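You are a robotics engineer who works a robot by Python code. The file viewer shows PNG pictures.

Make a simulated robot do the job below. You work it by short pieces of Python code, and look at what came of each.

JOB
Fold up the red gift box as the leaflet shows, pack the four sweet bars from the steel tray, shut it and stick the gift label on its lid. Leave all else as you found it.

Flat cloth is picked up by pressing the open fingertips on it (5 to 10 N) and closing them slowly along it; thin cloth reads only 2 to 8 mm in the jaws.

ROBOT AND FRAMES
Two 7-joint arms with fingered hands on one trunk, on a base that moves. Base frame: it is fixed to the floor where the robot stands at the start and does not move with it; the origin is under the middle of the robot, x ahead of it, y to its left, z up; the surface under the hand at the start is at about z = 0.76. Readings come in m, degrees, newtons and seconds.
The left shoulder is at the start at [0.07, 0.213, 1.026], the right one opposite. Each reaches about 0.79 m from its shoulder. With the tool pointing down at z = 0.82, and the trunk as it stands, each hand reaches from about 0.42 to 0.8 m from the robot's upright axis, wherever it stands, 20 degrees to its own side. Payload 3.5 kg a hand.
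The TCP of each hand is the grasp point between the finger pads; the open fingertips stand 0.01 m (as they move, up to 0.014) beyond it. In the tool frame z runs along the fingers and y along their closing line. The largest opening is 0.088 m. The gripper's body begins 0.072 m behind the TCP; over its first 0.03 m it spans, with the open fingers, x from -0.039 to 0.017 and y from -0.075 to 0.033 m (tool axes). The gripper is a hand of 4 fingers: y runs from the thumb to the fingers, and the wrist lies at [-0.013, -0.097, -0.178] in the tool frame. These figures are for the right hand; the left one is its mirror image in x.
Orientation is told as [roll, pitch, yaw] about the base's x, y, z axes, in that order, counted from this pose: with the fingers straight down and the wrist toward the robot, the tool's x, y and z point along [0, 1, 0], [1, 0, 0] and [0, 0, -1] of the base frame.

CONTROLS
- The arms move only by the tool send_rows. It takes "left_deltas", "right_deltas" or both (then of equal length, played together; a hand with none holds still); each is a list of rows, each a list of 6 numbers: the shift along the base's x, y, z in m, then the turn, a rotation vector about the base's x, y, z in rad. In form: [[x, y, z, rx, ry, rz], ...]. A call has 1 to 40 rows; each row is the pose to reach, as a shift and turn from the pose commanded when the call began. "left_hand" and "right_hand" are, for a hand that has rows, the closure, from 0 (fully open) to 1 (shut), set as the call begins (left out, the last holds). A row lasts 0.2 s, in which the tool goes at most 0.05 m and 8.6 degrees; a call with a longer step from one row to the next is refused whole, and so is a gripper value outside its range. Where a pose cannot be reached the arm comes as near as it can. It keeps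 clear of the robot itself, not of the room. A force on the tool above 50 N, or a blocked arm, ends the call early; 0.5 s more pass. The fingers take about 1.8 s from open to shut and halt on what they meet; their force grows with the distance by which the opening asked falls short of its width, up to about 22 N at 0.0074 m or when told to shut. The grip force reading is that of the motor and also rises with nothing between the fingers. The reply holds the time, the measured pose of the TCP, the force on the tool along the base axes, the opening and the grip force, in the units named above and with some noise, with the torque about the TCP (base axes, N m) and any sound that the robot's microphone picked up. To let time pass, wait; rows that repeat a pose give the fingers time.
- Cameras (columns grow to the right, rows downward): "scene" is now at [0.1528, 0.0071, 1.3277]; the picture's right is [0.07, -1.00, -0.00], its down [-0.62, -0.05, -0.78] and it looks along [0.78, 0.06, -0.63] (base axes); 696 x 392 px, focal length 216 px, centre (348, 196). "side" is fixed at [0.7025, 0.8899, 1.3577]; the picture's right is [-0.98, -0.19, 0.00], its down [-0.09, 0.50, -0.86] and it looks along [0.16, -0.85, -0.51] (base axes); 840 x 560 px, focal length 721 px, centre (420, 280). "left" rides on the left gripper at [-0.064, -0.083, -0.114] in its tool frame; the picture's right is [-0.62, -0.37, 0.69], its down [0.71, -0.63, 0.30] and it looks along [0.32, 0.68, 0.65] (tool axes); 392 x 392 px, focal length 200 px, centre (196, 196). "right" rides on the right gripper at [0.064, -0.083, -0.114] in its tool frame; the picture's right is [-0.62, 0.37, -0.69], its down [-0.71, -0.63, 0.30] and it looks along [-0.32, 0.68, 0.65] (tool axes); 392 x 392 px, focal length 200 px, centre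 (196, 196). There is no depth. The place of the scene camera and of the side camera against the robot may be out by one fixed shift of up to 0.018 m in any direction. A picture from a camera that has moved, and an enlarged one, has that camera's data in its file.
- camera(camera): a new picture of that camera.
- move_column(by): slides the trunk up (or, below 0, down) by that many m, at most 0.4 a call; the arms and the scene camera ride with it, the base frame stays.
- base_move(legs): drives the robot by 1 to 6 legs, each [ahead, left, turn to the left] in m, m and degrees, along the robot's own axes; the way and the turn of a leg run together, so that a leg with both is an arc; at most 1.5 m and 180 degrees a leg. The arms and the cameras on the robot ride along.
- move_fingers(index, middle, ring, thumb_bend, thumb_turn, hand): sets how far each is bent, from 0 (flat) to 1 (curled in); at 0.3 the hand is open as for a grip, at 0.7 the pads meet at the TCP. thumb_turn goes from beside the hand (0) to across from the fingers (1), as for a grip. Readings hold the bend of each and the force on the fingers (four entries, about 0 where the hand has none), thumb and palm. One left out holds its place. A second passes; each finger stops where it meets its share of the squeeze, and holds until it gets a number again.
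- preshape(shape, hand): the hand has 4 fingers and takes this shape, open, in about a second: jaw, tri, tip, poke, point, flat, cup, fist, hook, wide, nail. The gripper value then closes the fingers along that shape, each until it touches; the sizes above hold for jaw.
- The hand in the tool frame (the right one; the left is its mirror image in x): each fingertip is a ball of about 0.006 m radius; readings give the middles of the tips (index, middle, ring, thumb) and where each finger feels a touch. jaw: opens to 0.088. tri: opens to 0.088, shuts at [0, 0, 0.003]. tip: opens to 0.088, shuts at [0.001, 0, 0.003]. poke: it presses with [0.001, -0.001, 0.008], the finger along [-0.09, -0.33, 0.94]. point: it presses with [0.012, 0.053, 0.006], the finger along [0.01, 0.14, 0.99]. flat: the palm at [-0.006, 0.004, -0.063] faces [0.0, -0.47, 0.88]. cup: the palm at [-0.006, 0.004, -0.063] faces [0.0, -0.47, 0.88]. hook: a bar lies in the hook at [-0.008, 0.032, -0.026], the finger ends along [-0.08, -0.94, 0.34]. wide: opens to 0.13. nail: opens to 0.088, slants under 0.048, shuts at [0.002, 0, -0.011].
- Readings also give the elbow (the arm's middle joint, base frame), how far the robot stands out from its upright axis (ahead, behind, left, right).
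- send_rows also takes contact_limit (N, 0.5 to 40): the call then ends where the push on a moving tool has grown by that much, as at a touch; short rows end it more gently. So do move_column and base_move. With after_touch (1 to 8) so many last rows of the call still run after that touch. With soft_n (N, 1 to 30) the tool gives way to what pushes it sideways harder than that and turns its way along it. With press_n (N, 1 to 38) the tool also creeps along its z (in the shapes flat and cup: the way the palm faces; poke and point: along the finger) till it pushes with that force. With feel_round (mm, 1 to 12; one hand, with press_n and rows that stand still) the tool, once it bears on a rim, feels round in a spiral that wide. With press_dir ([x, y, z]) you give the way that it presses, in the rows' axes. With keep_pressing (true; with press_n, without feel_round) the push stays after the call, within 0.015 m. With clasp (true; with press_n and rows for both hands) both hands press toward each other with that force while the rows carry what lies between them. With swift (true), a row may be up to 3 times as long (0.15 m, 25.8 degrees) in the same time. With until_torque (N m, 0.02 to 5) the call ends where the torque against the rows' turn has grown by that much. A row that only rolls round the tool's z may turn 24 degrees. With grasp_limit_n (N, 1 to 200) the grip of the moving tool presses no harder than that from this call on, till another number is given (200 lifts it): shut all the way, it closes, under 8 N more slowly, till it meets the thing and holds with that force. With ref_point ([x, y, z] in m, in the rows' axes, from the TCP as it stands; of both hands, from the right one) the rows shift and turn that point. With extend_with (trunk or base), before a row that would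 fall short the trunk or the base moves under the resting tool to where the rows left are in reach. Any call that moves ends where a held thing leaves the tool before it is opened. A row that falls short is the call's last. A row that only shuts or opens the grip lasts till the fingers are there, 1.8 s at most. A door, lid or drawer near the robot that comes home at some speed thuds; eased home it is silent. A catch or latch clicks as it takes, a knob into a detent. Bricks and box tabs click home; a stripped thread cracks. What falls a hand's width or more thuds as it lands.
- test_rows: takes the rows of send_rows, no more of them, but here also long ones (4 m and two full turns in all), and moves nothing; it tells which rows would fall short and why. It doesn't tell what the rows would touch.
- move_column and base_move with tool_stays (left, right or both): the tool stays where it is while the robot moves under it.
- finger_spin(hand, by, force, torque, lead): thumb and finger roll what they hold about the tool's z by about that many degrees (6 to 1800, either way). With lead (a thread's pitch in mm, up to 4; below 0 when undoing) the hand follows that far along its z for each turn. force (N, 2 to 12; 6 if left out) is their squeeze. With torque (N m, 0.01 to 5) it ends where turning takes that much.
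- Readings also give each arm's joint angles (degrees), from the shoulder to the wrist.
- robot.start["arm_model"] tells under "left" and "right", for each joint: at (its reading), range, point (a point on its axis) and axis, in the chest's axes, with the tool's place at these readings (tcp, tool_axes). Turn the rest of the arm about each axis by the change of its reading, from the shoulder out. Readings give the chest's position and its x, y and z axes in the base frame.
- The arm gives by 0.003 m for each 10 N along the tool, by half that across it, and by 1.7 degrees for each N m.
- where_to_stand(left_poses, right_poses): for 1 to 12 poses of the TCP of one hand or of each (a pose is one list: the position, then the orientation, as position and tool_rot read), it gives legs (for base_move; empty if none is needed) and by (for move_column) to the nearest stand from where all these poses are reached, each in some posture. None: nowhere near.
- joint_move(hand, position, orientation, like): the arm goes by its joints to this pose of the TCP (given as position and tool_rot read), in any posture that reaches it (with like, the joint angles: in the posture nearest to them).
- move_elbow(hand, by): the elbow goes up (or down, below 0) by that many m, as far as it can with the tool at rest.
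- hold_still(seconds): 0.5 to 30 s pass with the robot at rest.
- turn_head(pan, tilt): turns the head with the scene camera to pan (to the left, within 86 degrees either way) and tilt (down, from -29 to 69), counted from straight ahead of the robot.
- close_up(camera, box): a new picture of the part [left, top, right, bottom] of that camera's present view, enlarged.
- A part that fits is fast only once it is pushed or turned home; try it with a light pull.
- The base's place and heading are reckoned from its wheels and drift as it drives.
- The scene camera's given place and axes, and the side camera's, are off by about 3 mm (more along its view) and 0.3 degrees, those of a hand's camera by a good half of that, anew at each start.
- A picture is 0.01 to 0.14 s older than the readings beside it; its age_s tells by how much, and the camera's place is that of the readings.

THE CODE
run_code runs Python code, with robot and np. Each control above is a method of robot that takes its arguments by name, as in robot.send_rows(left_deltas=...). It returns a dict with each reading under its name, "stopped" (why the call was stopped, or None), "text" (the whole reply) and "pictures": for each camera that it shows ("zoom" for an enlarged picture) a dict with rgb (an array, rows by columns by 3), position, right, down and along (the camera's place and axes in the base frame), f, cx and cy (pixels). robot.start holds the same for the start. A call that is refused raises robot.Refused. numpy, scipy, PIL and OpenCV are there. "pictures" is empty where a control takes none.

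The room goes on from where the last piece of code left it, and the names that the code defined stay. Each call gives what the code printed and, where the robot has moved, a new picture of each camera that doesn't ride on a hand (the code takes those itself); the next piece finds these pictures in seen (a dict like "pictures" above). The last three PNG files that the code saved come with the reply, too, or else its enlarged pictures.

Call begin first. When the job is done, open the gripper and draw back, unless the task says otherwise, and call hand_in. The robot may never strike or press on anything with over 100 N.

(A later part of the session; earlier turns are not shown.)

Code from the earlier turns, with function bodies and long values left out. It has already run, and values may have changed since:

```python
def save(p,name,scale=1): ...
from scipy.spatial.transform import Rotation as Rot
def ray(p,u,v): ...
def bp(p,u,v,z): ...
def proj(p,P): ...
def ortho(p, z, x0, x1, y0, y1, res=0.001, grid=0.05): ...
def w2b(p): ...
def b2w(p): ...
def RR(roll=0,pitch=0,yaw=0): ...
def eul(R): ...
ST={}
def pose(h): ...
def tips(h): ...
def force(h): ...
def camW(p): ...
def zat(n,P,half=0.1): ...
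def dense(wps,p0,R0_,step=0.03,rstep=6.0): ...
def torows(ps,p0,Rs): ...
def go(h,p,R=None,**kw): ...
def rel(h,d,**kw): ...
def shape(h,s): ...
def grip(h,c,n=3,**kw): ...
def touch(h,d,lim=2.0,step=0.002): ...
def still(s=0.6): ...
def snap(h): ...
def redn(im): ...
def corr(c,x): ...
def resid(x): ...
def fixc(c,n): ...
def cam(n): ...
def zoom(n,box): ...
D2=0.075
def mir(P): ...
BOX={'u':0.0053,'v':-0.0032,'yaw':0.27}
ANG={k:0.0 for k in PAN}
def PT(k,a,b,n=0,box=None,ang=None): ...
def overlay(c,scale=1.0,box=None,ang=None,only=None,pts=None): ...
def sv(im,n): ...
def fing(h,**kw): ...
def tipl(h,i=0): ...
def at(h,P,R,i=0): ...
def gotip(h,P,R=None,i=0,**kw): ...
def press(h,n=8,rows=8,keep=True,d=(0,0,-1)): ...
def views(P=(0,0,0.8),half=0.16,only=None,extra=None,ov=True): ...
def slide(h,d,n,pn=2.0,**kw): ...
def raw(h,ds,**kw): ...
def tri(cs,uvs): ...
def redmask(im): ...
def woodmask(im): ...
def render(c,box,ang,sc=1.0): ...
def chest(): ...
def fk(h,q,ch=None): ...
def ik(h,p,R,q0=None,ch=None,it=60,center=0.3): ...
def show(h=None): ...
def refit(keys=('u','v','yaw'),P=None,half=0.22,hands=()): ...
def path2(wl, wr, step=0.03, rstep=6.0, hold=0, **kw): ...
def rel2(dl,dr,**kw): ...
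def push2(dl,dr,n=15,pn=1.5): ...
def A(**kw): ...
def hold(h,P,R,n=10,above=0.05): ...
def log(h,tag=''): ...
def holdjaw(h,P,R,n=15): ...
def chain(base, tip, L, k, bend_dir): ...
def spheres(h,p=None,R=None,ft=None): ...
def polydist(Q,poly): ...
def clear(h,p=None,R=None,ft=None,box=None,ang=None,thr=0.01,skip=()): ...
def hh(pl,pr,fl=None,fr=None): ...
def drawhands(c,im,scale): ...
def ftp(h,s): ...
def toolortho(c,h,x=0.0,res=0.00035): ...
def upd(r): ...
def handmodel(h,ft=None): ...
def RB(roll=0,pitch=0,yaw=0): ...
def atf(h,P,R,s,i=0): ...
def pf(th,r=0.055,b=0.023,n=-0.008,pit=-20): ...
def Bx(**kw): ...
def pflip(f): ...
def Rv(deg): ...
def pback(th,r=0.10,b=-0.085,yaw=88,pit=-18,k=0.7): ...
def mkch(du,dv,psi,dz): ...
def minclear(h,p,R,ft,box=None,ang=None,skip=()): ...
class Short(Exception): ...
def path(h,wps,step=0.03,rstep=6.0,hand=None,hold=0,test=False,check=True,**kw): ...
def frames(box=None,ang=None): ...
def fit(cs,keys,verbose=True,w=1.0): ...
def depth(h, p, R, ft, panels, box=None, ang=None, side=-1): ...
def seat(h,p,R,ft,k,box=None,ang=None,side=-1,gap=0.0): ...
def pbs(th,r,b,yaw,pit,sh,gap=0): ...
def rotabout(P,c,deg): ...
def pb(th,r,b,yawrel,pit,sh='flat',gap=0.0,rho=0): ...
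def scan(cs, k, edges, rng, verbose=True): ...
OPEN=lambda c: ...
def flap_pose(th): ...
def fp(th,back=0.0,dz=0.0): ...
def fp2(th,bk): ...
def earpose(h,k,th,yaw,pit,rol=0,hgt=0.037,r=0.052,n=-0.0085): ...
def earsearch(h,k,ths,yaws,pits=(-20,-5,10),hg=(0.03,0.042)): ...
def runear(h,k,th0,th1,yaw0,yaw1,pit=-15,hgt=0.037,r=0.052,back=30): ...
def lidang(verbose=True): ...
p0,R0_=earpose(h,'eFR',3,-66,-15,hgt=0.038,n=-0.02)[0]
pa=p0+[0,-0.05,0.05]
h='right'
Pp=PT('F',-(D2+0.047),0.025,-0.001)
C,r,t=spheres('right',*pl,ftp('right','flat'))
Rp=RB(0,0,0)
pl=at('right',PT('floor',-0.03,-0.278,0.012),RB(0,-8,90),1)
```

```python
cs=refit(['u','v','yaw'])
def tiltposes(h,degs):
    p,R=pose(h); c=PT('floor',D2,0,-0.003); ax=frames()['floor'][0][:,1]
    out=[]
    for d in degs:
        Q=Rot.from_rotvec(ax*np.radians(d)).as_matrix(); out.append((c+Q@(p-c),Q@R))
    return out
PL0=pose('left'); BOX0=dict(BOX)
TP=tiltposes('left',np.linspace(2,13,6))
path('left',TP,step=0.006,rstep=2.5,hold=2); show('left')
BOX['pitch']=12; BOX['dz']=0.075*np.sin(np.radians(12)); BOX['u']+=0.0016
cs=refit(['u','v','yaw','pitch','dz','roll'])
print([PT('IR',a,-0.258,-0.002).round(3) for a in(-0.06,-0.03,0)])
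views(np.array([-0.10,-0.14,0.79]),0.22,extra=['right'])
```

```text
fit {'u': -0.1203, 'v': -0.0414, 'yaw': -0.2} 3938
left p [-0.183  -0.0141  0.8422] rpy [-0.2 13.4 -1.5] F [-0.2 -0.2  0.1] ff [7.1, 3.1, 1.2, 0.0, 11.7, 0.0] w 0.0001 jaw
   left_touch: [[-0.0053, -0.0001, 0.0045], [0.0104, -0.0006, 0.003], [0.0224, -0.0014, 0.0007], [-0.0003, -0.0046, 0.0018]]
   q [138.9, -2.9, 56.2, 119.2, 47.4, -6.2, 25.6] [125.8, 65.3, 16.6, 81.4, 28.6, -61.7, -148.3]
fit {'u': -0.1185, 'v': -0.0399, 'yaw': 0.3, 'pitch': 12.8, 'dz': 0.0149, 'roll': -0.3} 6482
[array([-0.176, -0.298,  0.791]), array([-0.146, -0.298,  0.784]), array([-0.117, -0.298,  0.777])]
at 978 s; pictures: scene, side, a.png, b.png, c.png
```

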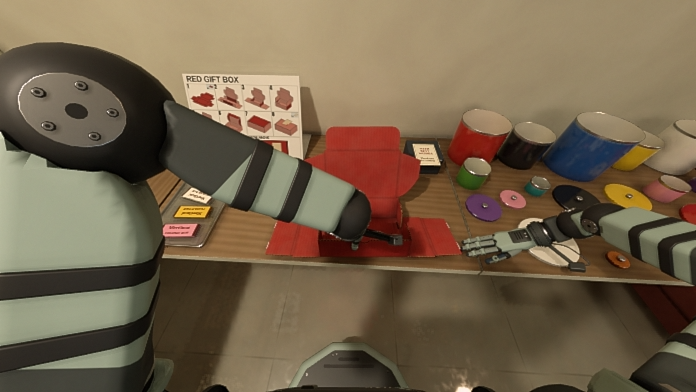

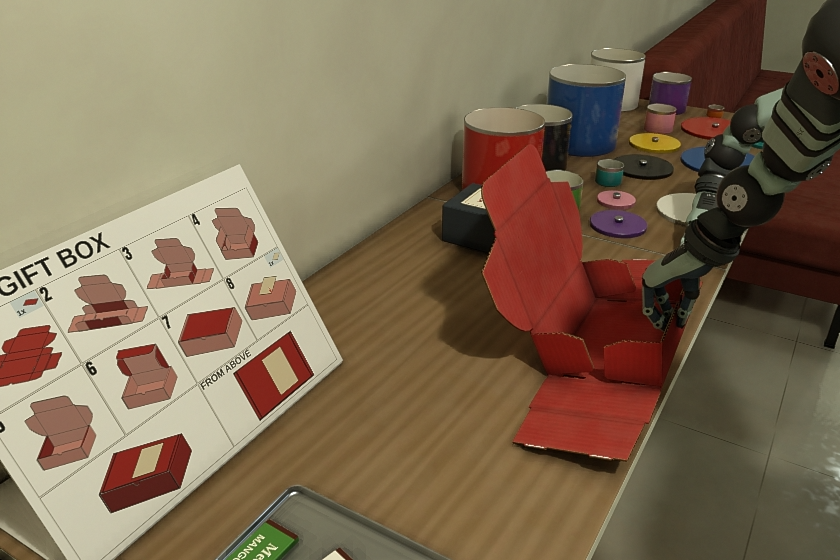

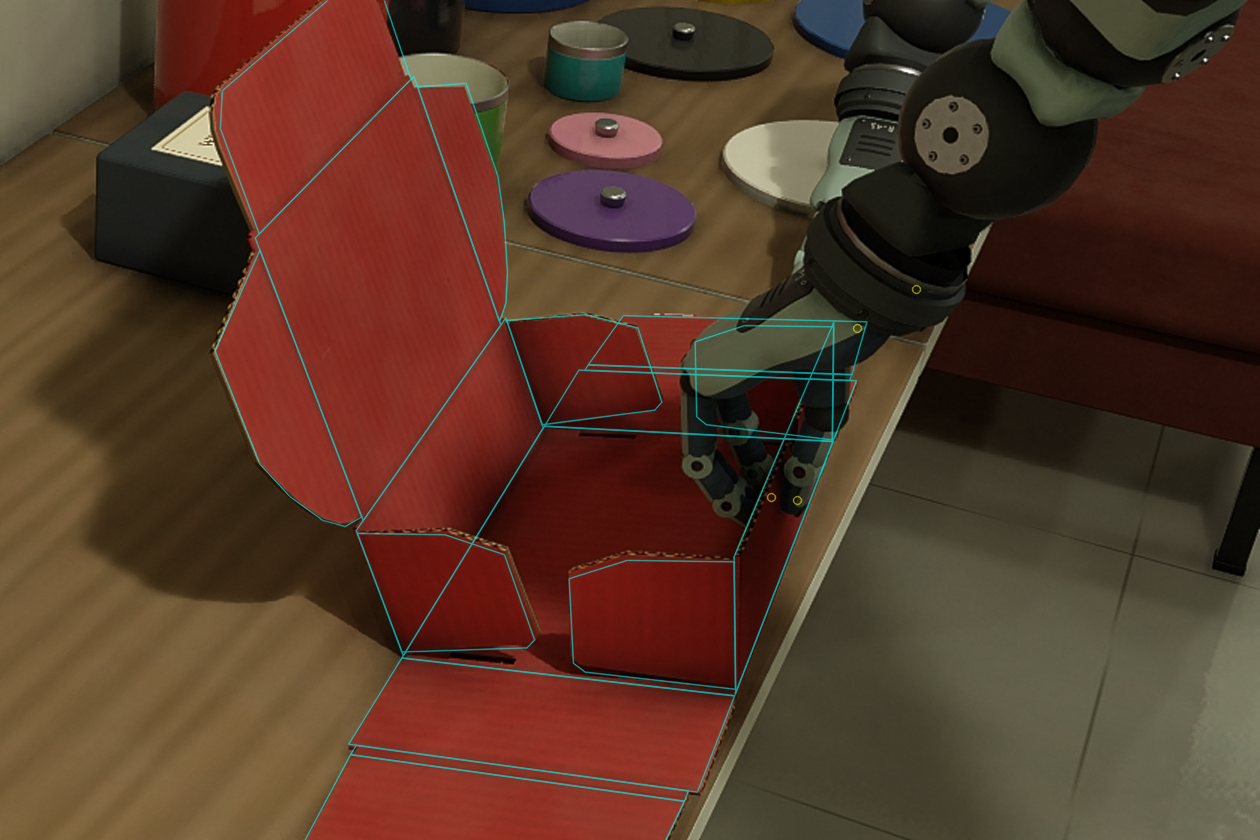

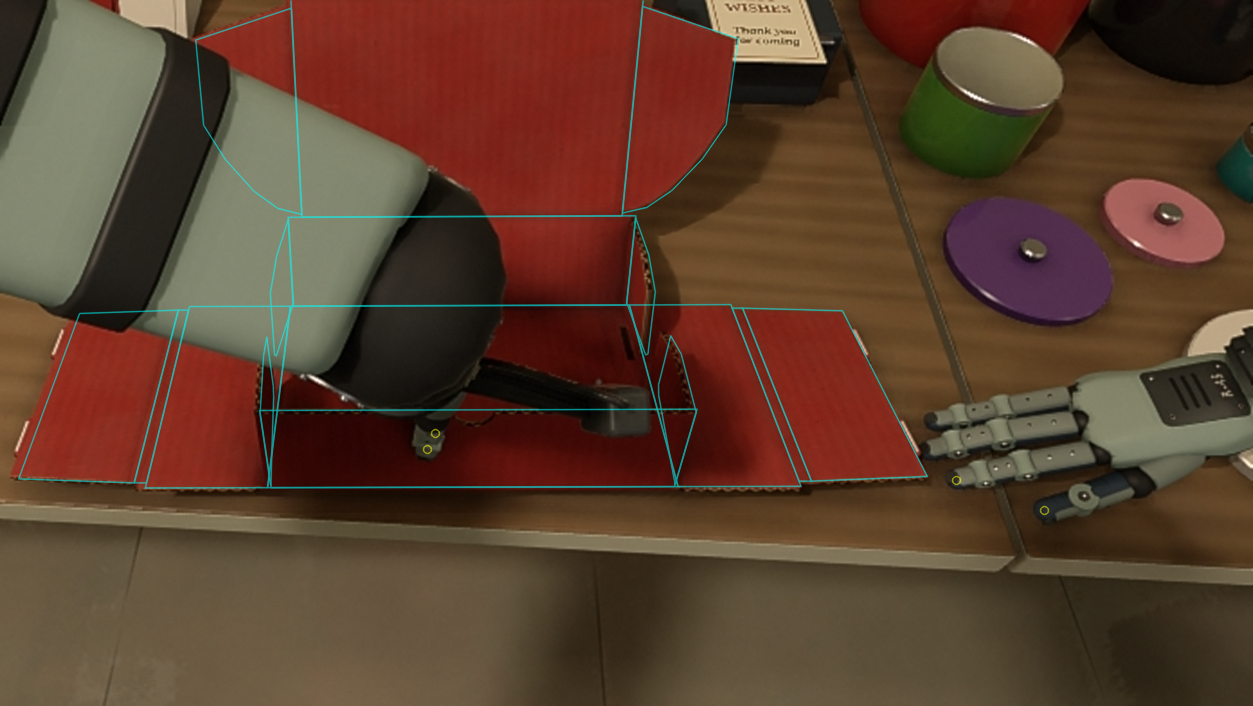

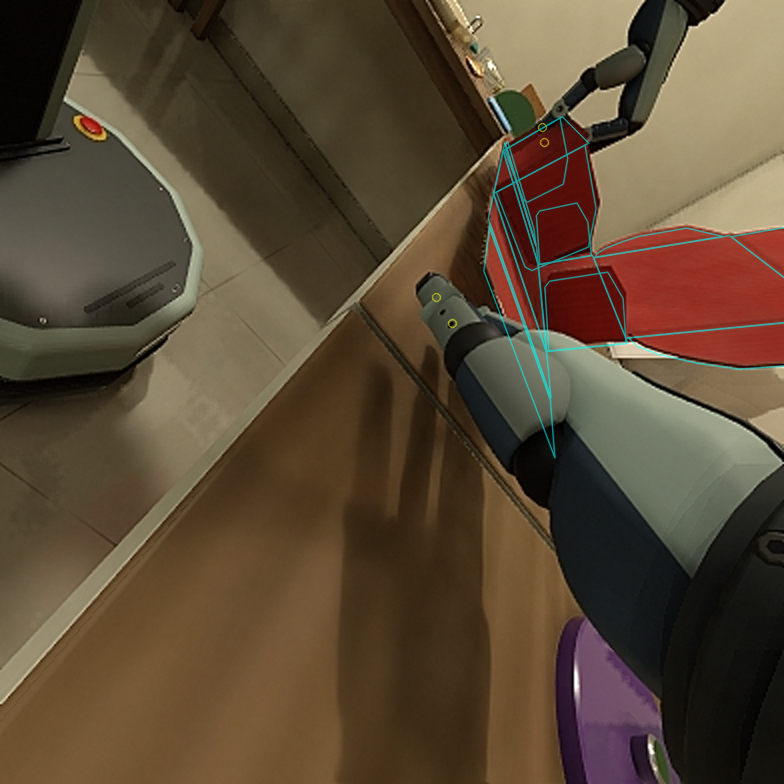

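```python
Rr=RR(0,-9,90)
go('right',*at('right',[-0.156,-0.314,0.7685],Rr,1),step=0.004)
go('right',*at('right',[-0.156,-0.277,0.7685],Rr,1),step=0.004,contact_limit=3); print(tips('right').round(3)); log('right')
path('left',TP[::-1][1:]+[(PL0[0]+[0,0,-0.0005],PL0[1])],step=0.005,rstep=2.0,hold=2); log('left'); log('right')
grip('left',0.45,5); 
BOX.update(BOX0)
rel('left',[0,0,0.06],step=0.015)
views(np.array([-0.10,-0.14,0.79]),0.22,extra=['right'])
```

```text
[[-0.177 -0.286  0.77 ]
 [-0.157 -0.276  0.768]
 [-0.139 -0.284  0.771]
 [-0.2   -0.321  0.785]]
 F [-0.  -0.5 -0.3] ff [0.0, 0.0, 0.0, 0.1, 0.0, 0.0] hold [ 0.5 -0.3  0. ]
 F [0.2 0.5 2. ] ff [8.1, 3.8, 1.1, 0.1, 12.5, 0.0] hold [-0.3  0.6  0.2]
 F [-0.3  0.6  0.2] ff [0.1, 0.3, 0.1, 0.0, 0.1, 0.0] hold [0.2 0.5 2. ]
at 990 s; pictures: scene, side, a.png, b.png, c.png
```

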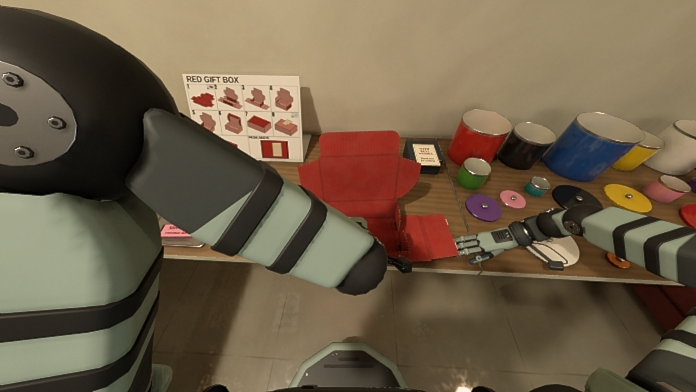

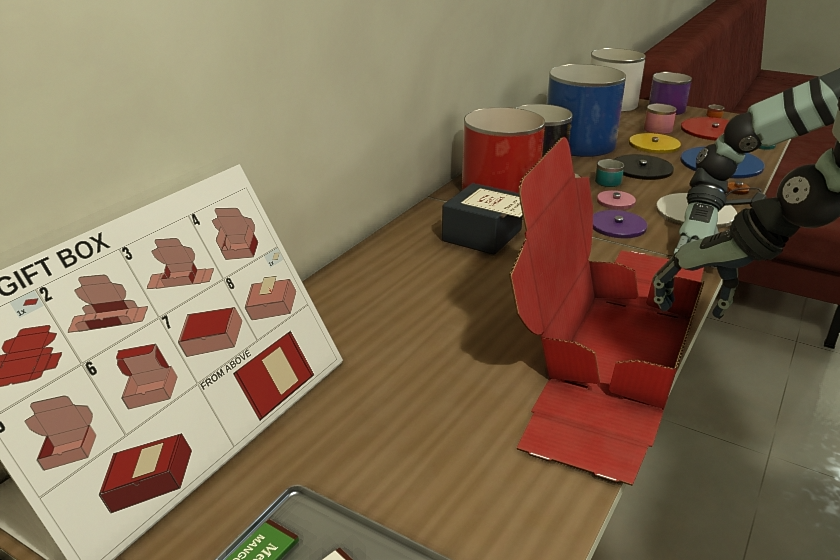

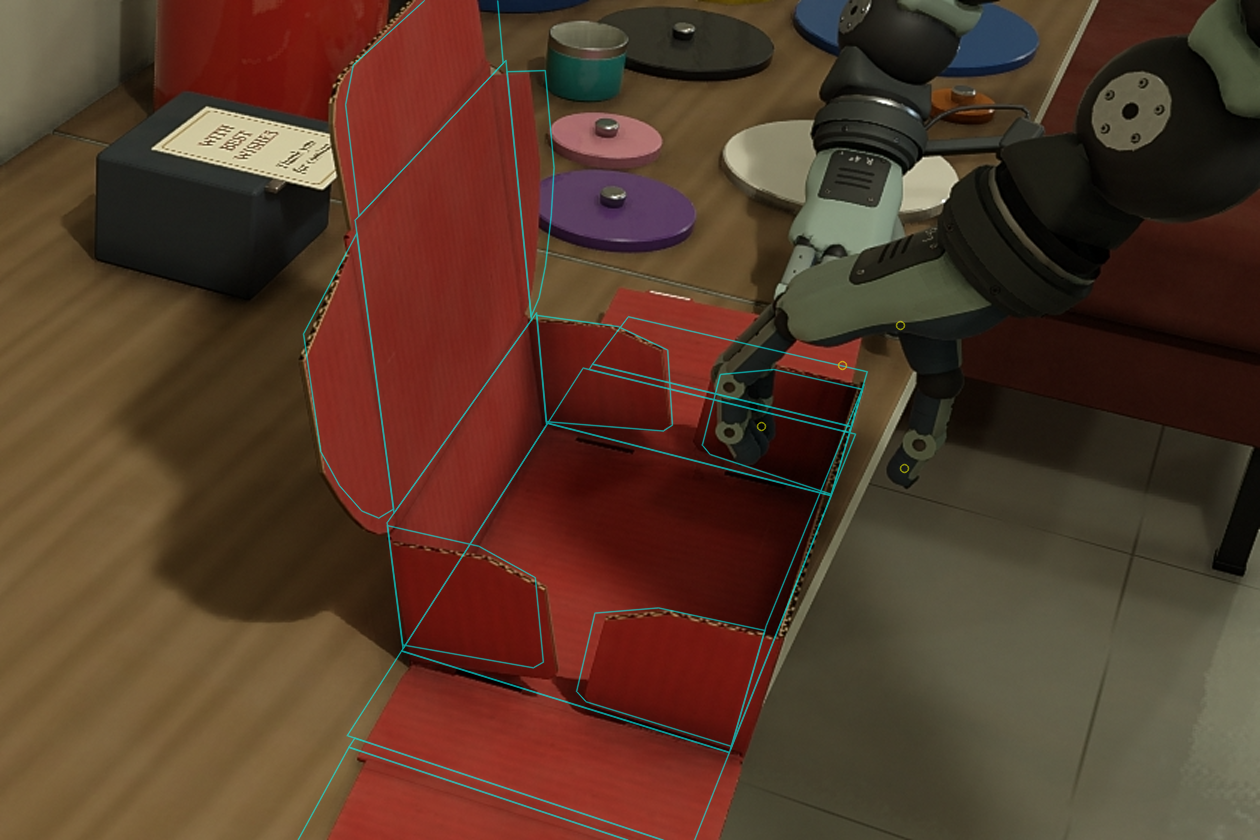

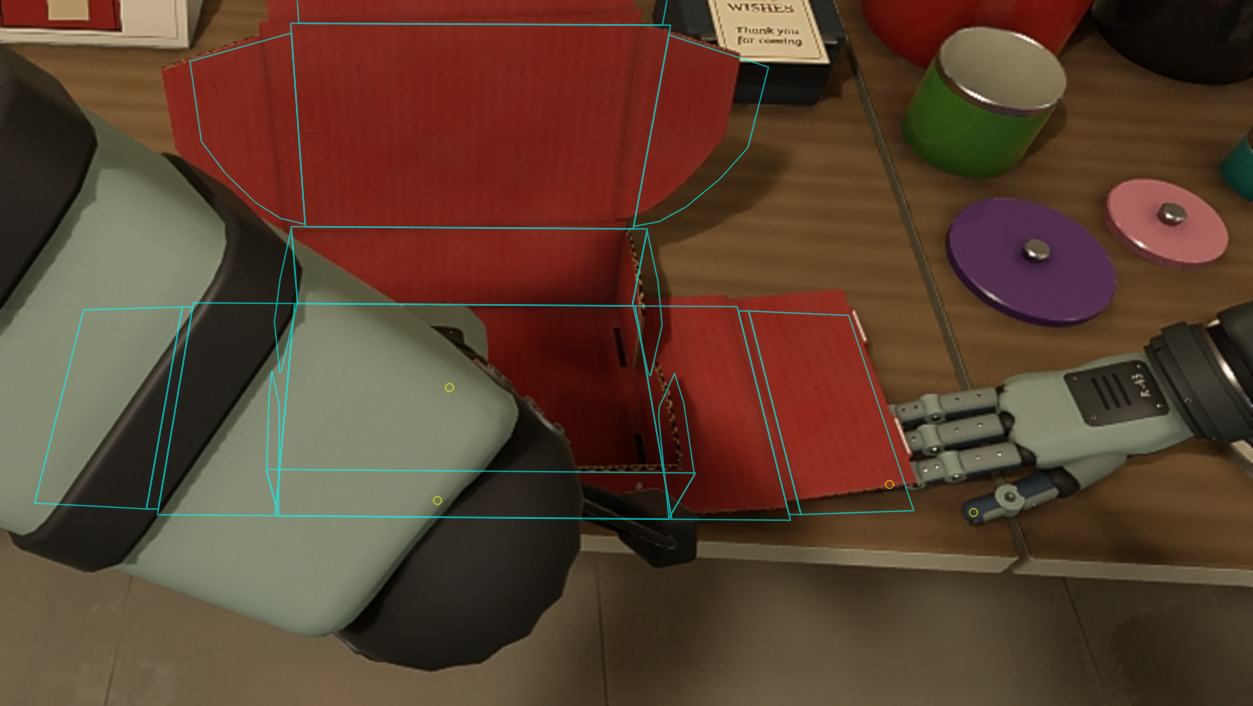

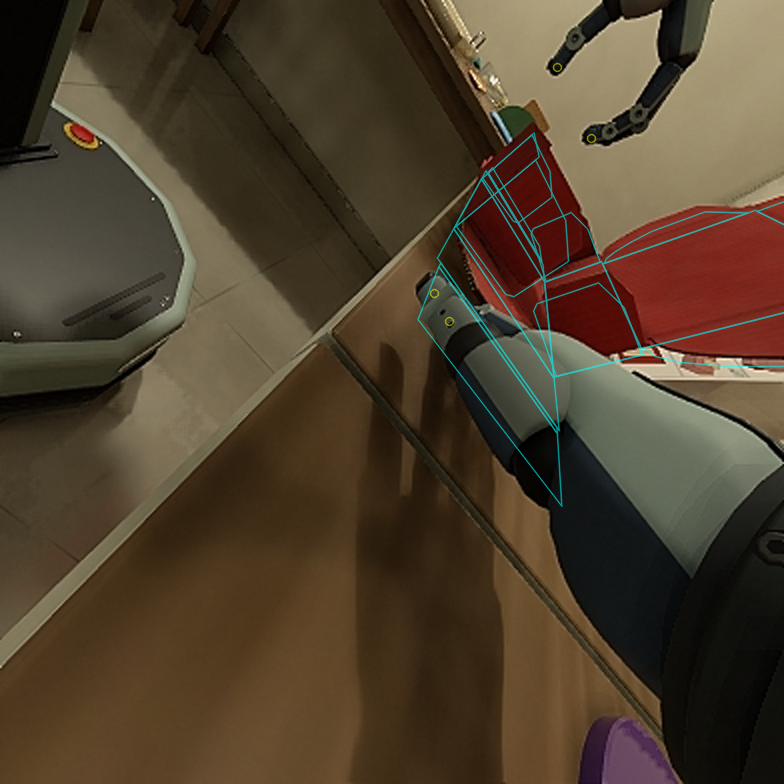

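```python
ANG['SR']=5; ANG['PR']=2; ANG['IR']=2
cs=refit(['u','v','yaw','roll','dz','SR'])
def floorhold(h,a=-0.006,b=0.04,n=15,yaw=65):
    s=1 if h=='left' else -1
    Ph=PT('floor',a,s*b,0.008); Rh=RB(2*s,-1.6 if h=='left' else -0.8,-yaw*s)
    print(clear(h,Ph,Rh,ftp(h,'jaw'),thr=0.03))
    go(h,[Ph[0],Ph[1],max(0.87,pose(h)[0][2])],Rh,hand=0.0)
    go(h,[Ph[0],Ph[1],Ph[2]+0.012],Rh,step=0.02)
    touch(h,[0,0,-0.025],3,0.001); press(h,n,8); show(h)
floorhold('left')
BOX.update(roll=0,dz=0,pitch=0)
cs=refit(['u','v','yaw','SR'])
print(tips('right').round(3), PT('IR',-0.03,-0.258,-0.002))
views(np.array([-0.10,-0.14,0.79]),0.22)
```

```text
fit {'u': -0.1213, 'v': -0.0359, 'yaw': 1.6, 'roll': -1.9, 'dz': 0.0004, 'SR': 3.8} 4919
{'floor': ('m3', -1), 'eFL': ('t3', 25), 'SL': ('t3', 24), 'table': ('t3', 2)}
stopped: stopped in row 14 (left hand): the force on the tool changed by as much as was asked; the 
left p [-0.1286  0.004   0.7688] rpy [  2.1  -2.  -63.2] F [-1.9  3.4 16. ] ff [0.0, 9.1, 0.0, 0.0, 6.9, 0.0] w 0.0858 jaw
   left_touch: [-, [0.0058, 0.0518, 0.0086], -, [-0.0001, -0.051, 0.0044]]
   q [116.6, 21.4, 43.8, 114.6, 13.1, 8.6, -67.5] [122.8, 64.6, 20.5, 86.6, 25.5, -57.1, -144.2]
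fit {'u': -0.1223, 'v': -0.025, 'yaw': 1.2, 'SR': 5.5} 6761
[[-0.178 -0.285  0.769]
 [-0.159 -0.276  0.767]
 [-0.14  -0.285  0.769]
 [-0.201 -0.321  0.784]] [-0.1471 -0.2826  0.7796]
at 999 s; pictures: scene, side, a.png, b.png
```

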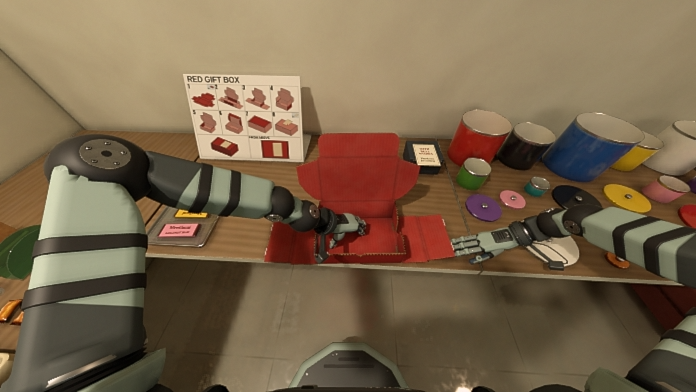

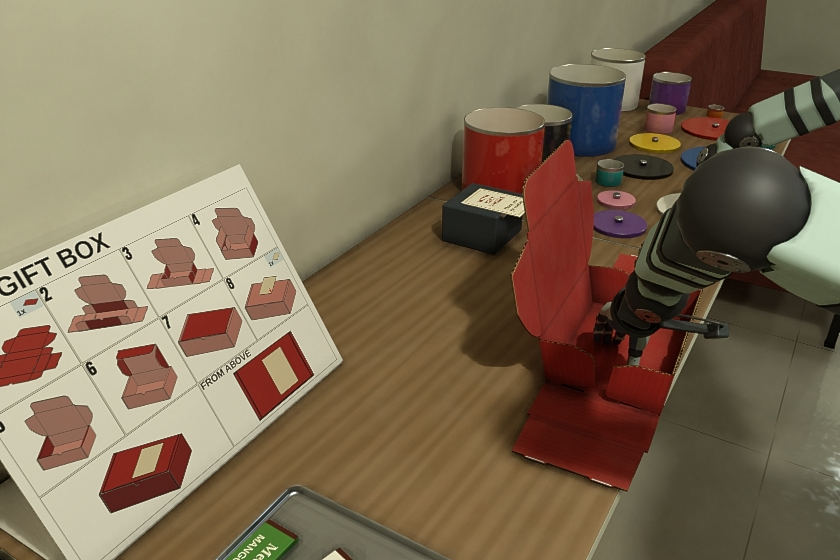

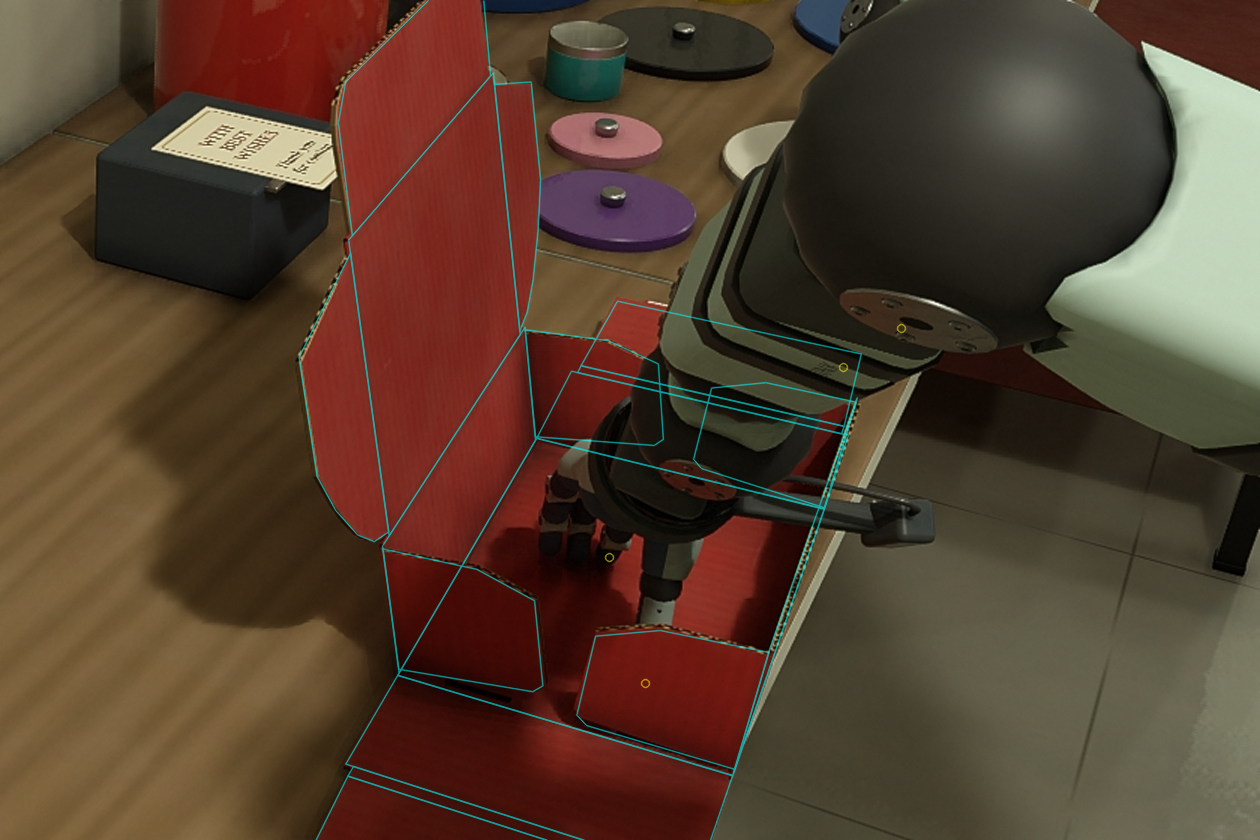

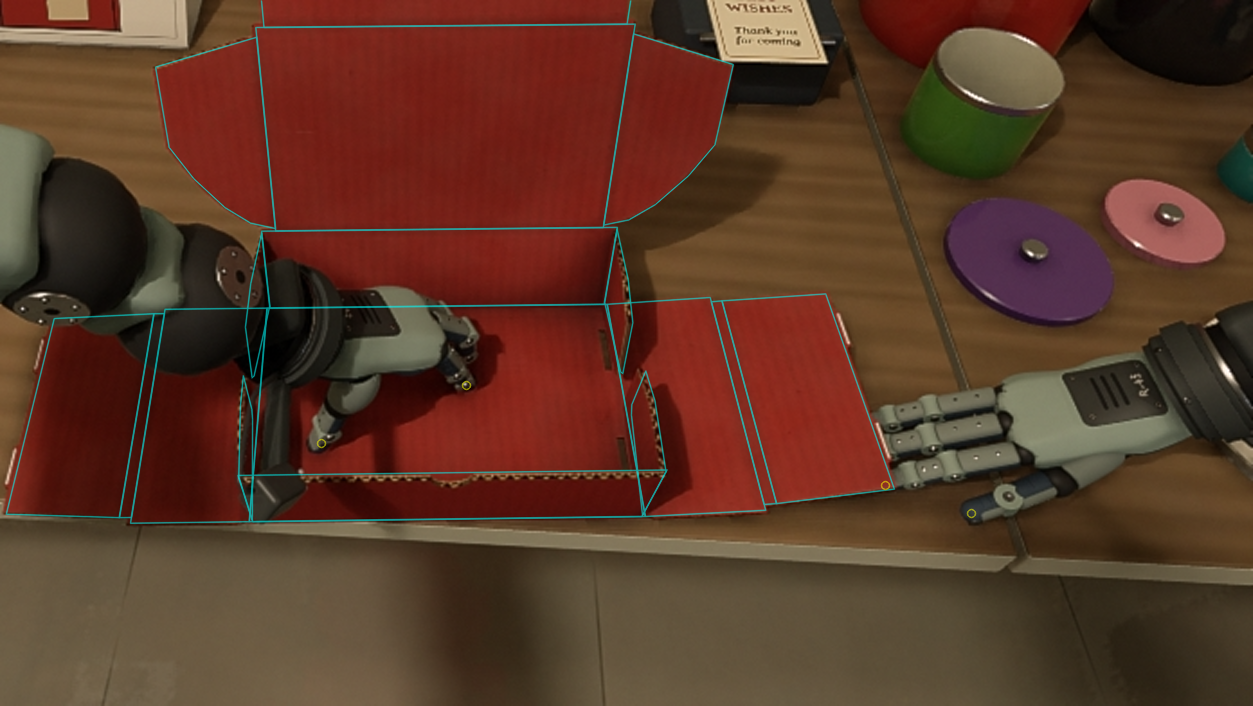

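```python
def sidepose(h,cfg,s,pit,a0=-0.01,ft=None,i=1,seatit=True):
    S='R' if h=='right' else 'L'; sg=-1 if S=='R' else 1
    a=A(**{'S'+S:cfg[0],'P'+S:cfg[1],'I'+S:cfg[2]}); R=RB(0,pit,-90*sg)
    ft=np.array(ST[h+'_fingertips']) if ft is None else ft
    P=PT('I'+S,a0,sg*(0.1915+s),-0.0085,None,a); return (P-R@ft[i],R),a
PLAN1=[((14,6,6),0.046,-9,-0.03),((25,10,9),0.042,-9,-0.02),((38,13,12),0.040,-8,-0.012),((50,14,13),0.040,-7,-0.008),((62,14,13),0.041,-6,-0.005),((75,14,13),0.042,-4,-0.003),((88,15,14),0.044,-2,0),
       ((90,28,24),0.046,0,0),((90,42,30),0.047,3,0),((90,60,32),0.047,8,0),((90,78,33),0.047,15,0),((90,90,38),0.047,25,0)]
for cfg,s,pit,a0 in PLAN1:
    pl,a=sidepose('right',cfg,s,pit,a0); q,e,er,m=ik('right',*pl)
    print(cfg,(pl[0]+pl[1]@tipl('right',1)).round(3),round(e,4),round(m),clear('right',*pl,None,None,a,thr=0.006),hh(pose('left'),pl),{k:v for k,v in clear('left',None,None,None,None,a,thr=0.03).items() if k in('IR','PR')})
```

```text
(14, 6, 6) [-0.148 -0.26   0.795] 0.0 42 {'IR': ('m2', -7)} ('i2', 'm3', 209) {}
(25, 10, 9) [-0.138 -0.245  0.819] 0.0 38 {'IR': ('m2', -4)} ('m1', 'm3', 194) {}
(38, 13, 12) [-0.13  -0.225  0.843] 0.0 33 {'IR': ('m3', 1)} ('m1', 'm3', 176) {}
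(50, 14, 13) [-0.127 -0.205  0.859] 0.0 31 {'IR': ('m3', 1)} ('m1', 'm3', 161) {}
(62, 14, 13) [-0.124 -0.184  0.872] 0.0 31 {'IR': ('m3', 0)} ('m1', 'm3', 145) {}
(75, 14, 13) [-0.123 -0.158  0.879] 0.0 34 {'IR': ('m3', 0)} ('m1', 'm3', 126) {}
(88, 15, 14) [-0.12  -0.129  0.882] 0.0 37 {'IR': ('m3', 0)} ('palm', 'm3', 104) {}
(90, 28, 24) [-0.121 -0.106  0.873] 0.0 40 {'IR': ('m3', 0)} ('palm', 'm3', 79) {}
(90, 42, 30) [-0.121 -0.094  0.86 ] 0.0 39 {'IR': ('m3', 1)} ('palm', 'm3', 64) {}
(90, 60, 32) [-0.121 -0.087  0.842] 0.0 38 {'IR': ('m3', 0)} ('m1', 'm3', 49) {'IR': ('m1', 30)}
(90, 78, 33) [-0.121 -0.087  0.825] 0.0 38 {'IR': ('m3', 0)} ('m1', 'm3', 41) {'IR': ('m1', 21)}
(90, 90, 38) [-0.121 -0.091  0.81 ] 0.0 38 {'IR': ('m3', 0)} ('i1', 'm3', 42) {'IR': ('m2', 29)}
at 999 s; pictures: none, as the robot has not moved
```

```python
h='right'
go(h,*at(h,[-0.155,-0.262,0.773],RB(0,-9,90),1),step=0.004)
W=[sidepose(h,*x)[0] for x in PLAN1]
path(h,W[:4],step=0.007,rstep=3); log(h,'50')
path(h,W[4:7],step=0.007,rstep=3,hold=3); log(h,'88')
ANG.update(SR=88,PR=15,IR=14)
views(np.array([-0.10,-0.12,0.82]),0.17,extra=['right'])
```

```text
50 F [-0.8  0.1 -1.3] ff [0.1, 0.9, 0.0, 0.0, 0.0, 0.0] hold [-1.5  2.4 16. ]
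88 F [-0.3 -1.4  1.2] ff [0.1, 1.2, 0.0, 0.0, 0.0, 0.2] hold [ 1.   0.8 14.2]
at 1009 s; pictures: scene, side, a.png, b.png, c.png
```

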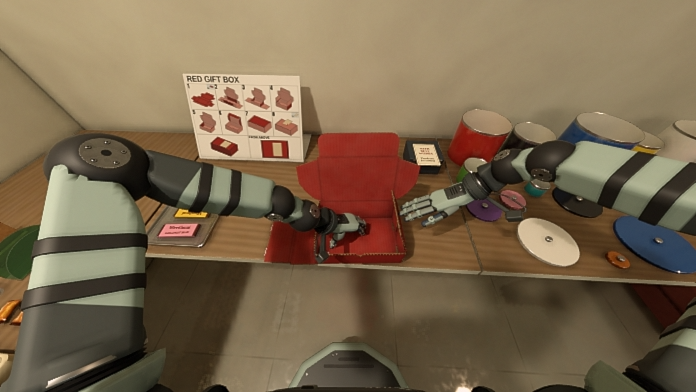

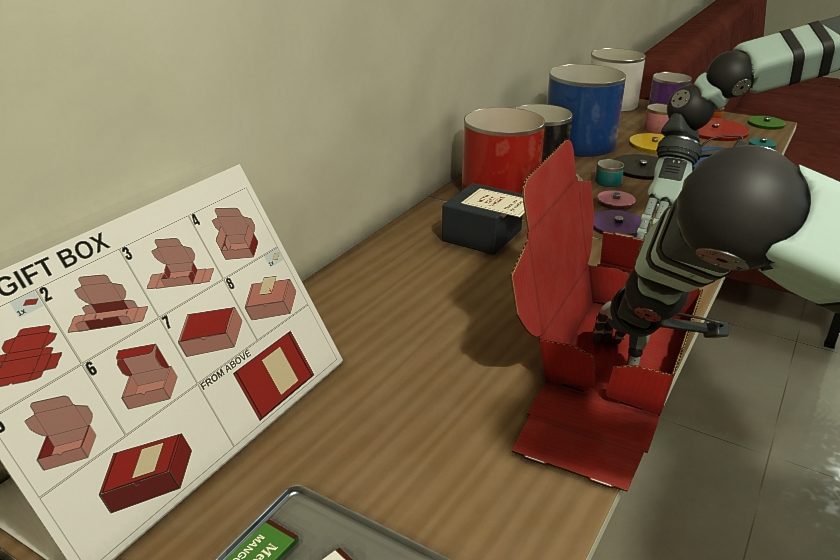

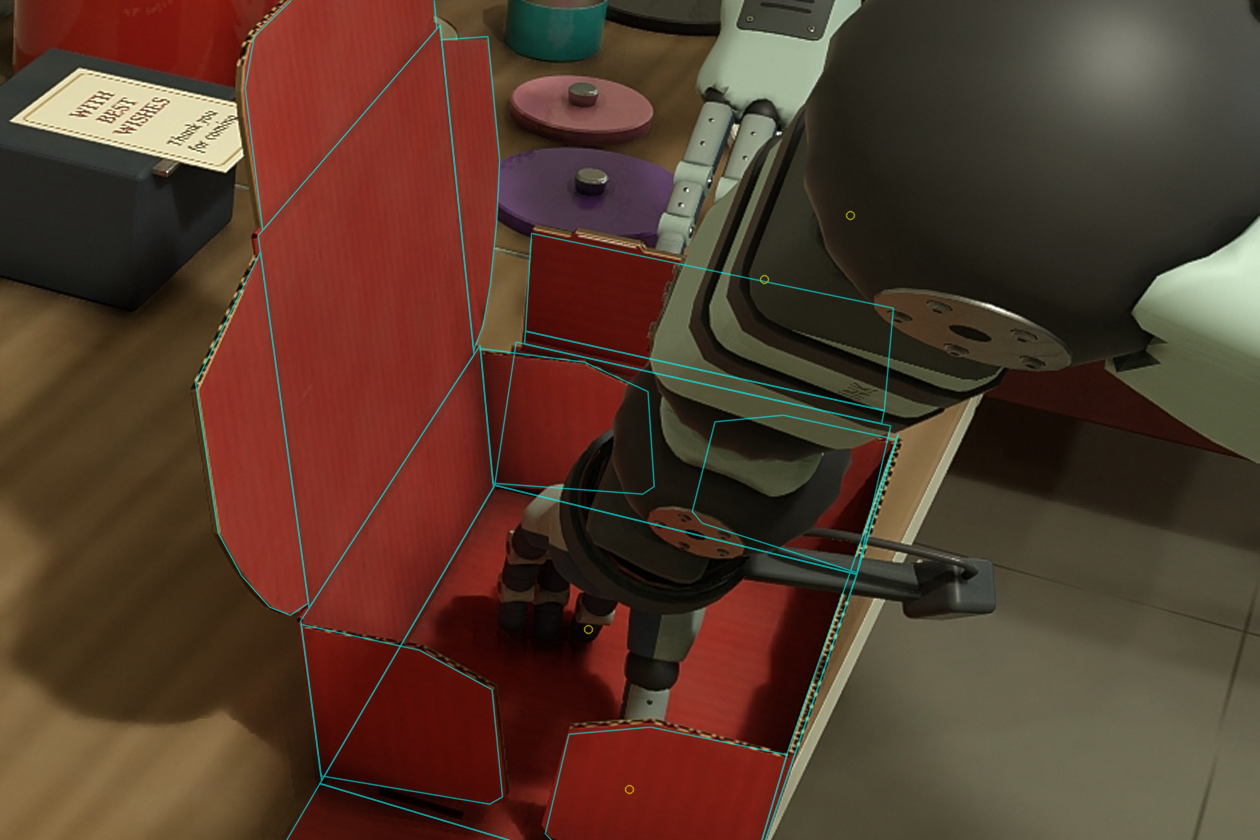

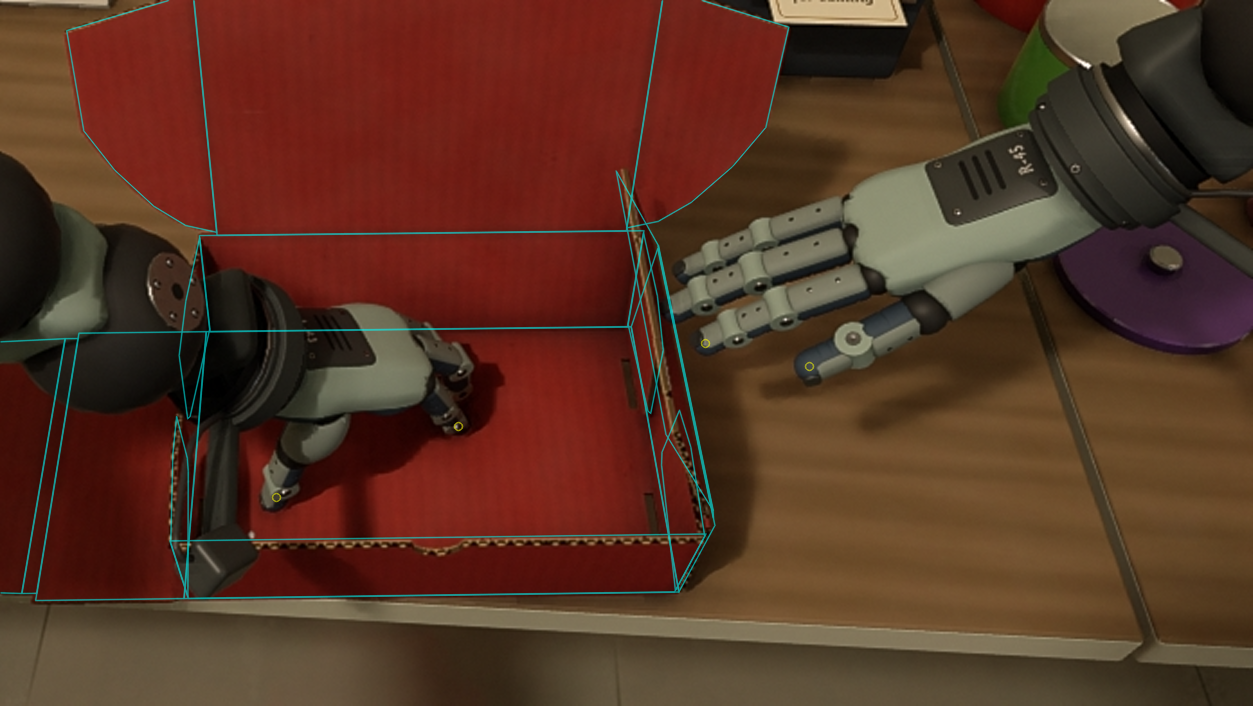

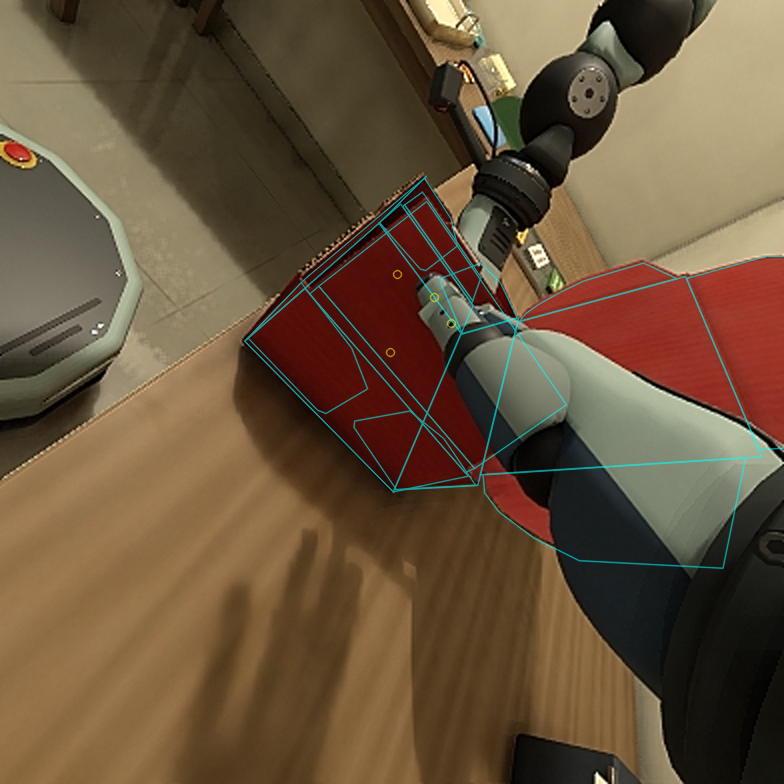

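```python
for w,x in zip(W[7:11],PLAN1[7:11]):
    path(h,[w],step=0.005,rstep=3,hold=2); log(h,x[0])
    if max(ST['right_finger forces'])>8: break
ANG.update(SR=x[0][0],PR=x[0][1],IR=x[0][2])
views(np.array([-0.10,-0.10,0.82]),0.14,extra=['left','right'])
```

```text
(90, 28, 24) F [-0.2 -1.1  0.5] ff [0.0, 2.2, 0.0, 0.1, 0.0, 0.0] hold [-0.1  2.3 15.1]
(90, 42, 30) F [ 0.7 -2.1  2.3] ff [0.1, 2.2, 0.1, 0.0, 0.0, 0.0] hold [-0.9  1.7 14.9]
(90, 60, 32) F [-1.2 -0.2  3.1] ff [0.1, 3.0, 0.0, 0.0, 0.0, 0.0] hold [-0.9 -0.5 15.3]
(90, 78, 33) F [-0.3 -0.7  2.5] ff [1.2, 0.3, 0.4, 0.0, 0.1, 0.0] hold [-0.9 -0.5 15.2]
at 1021 s; pictures: scene, side, a.png, b.png, c.png
```

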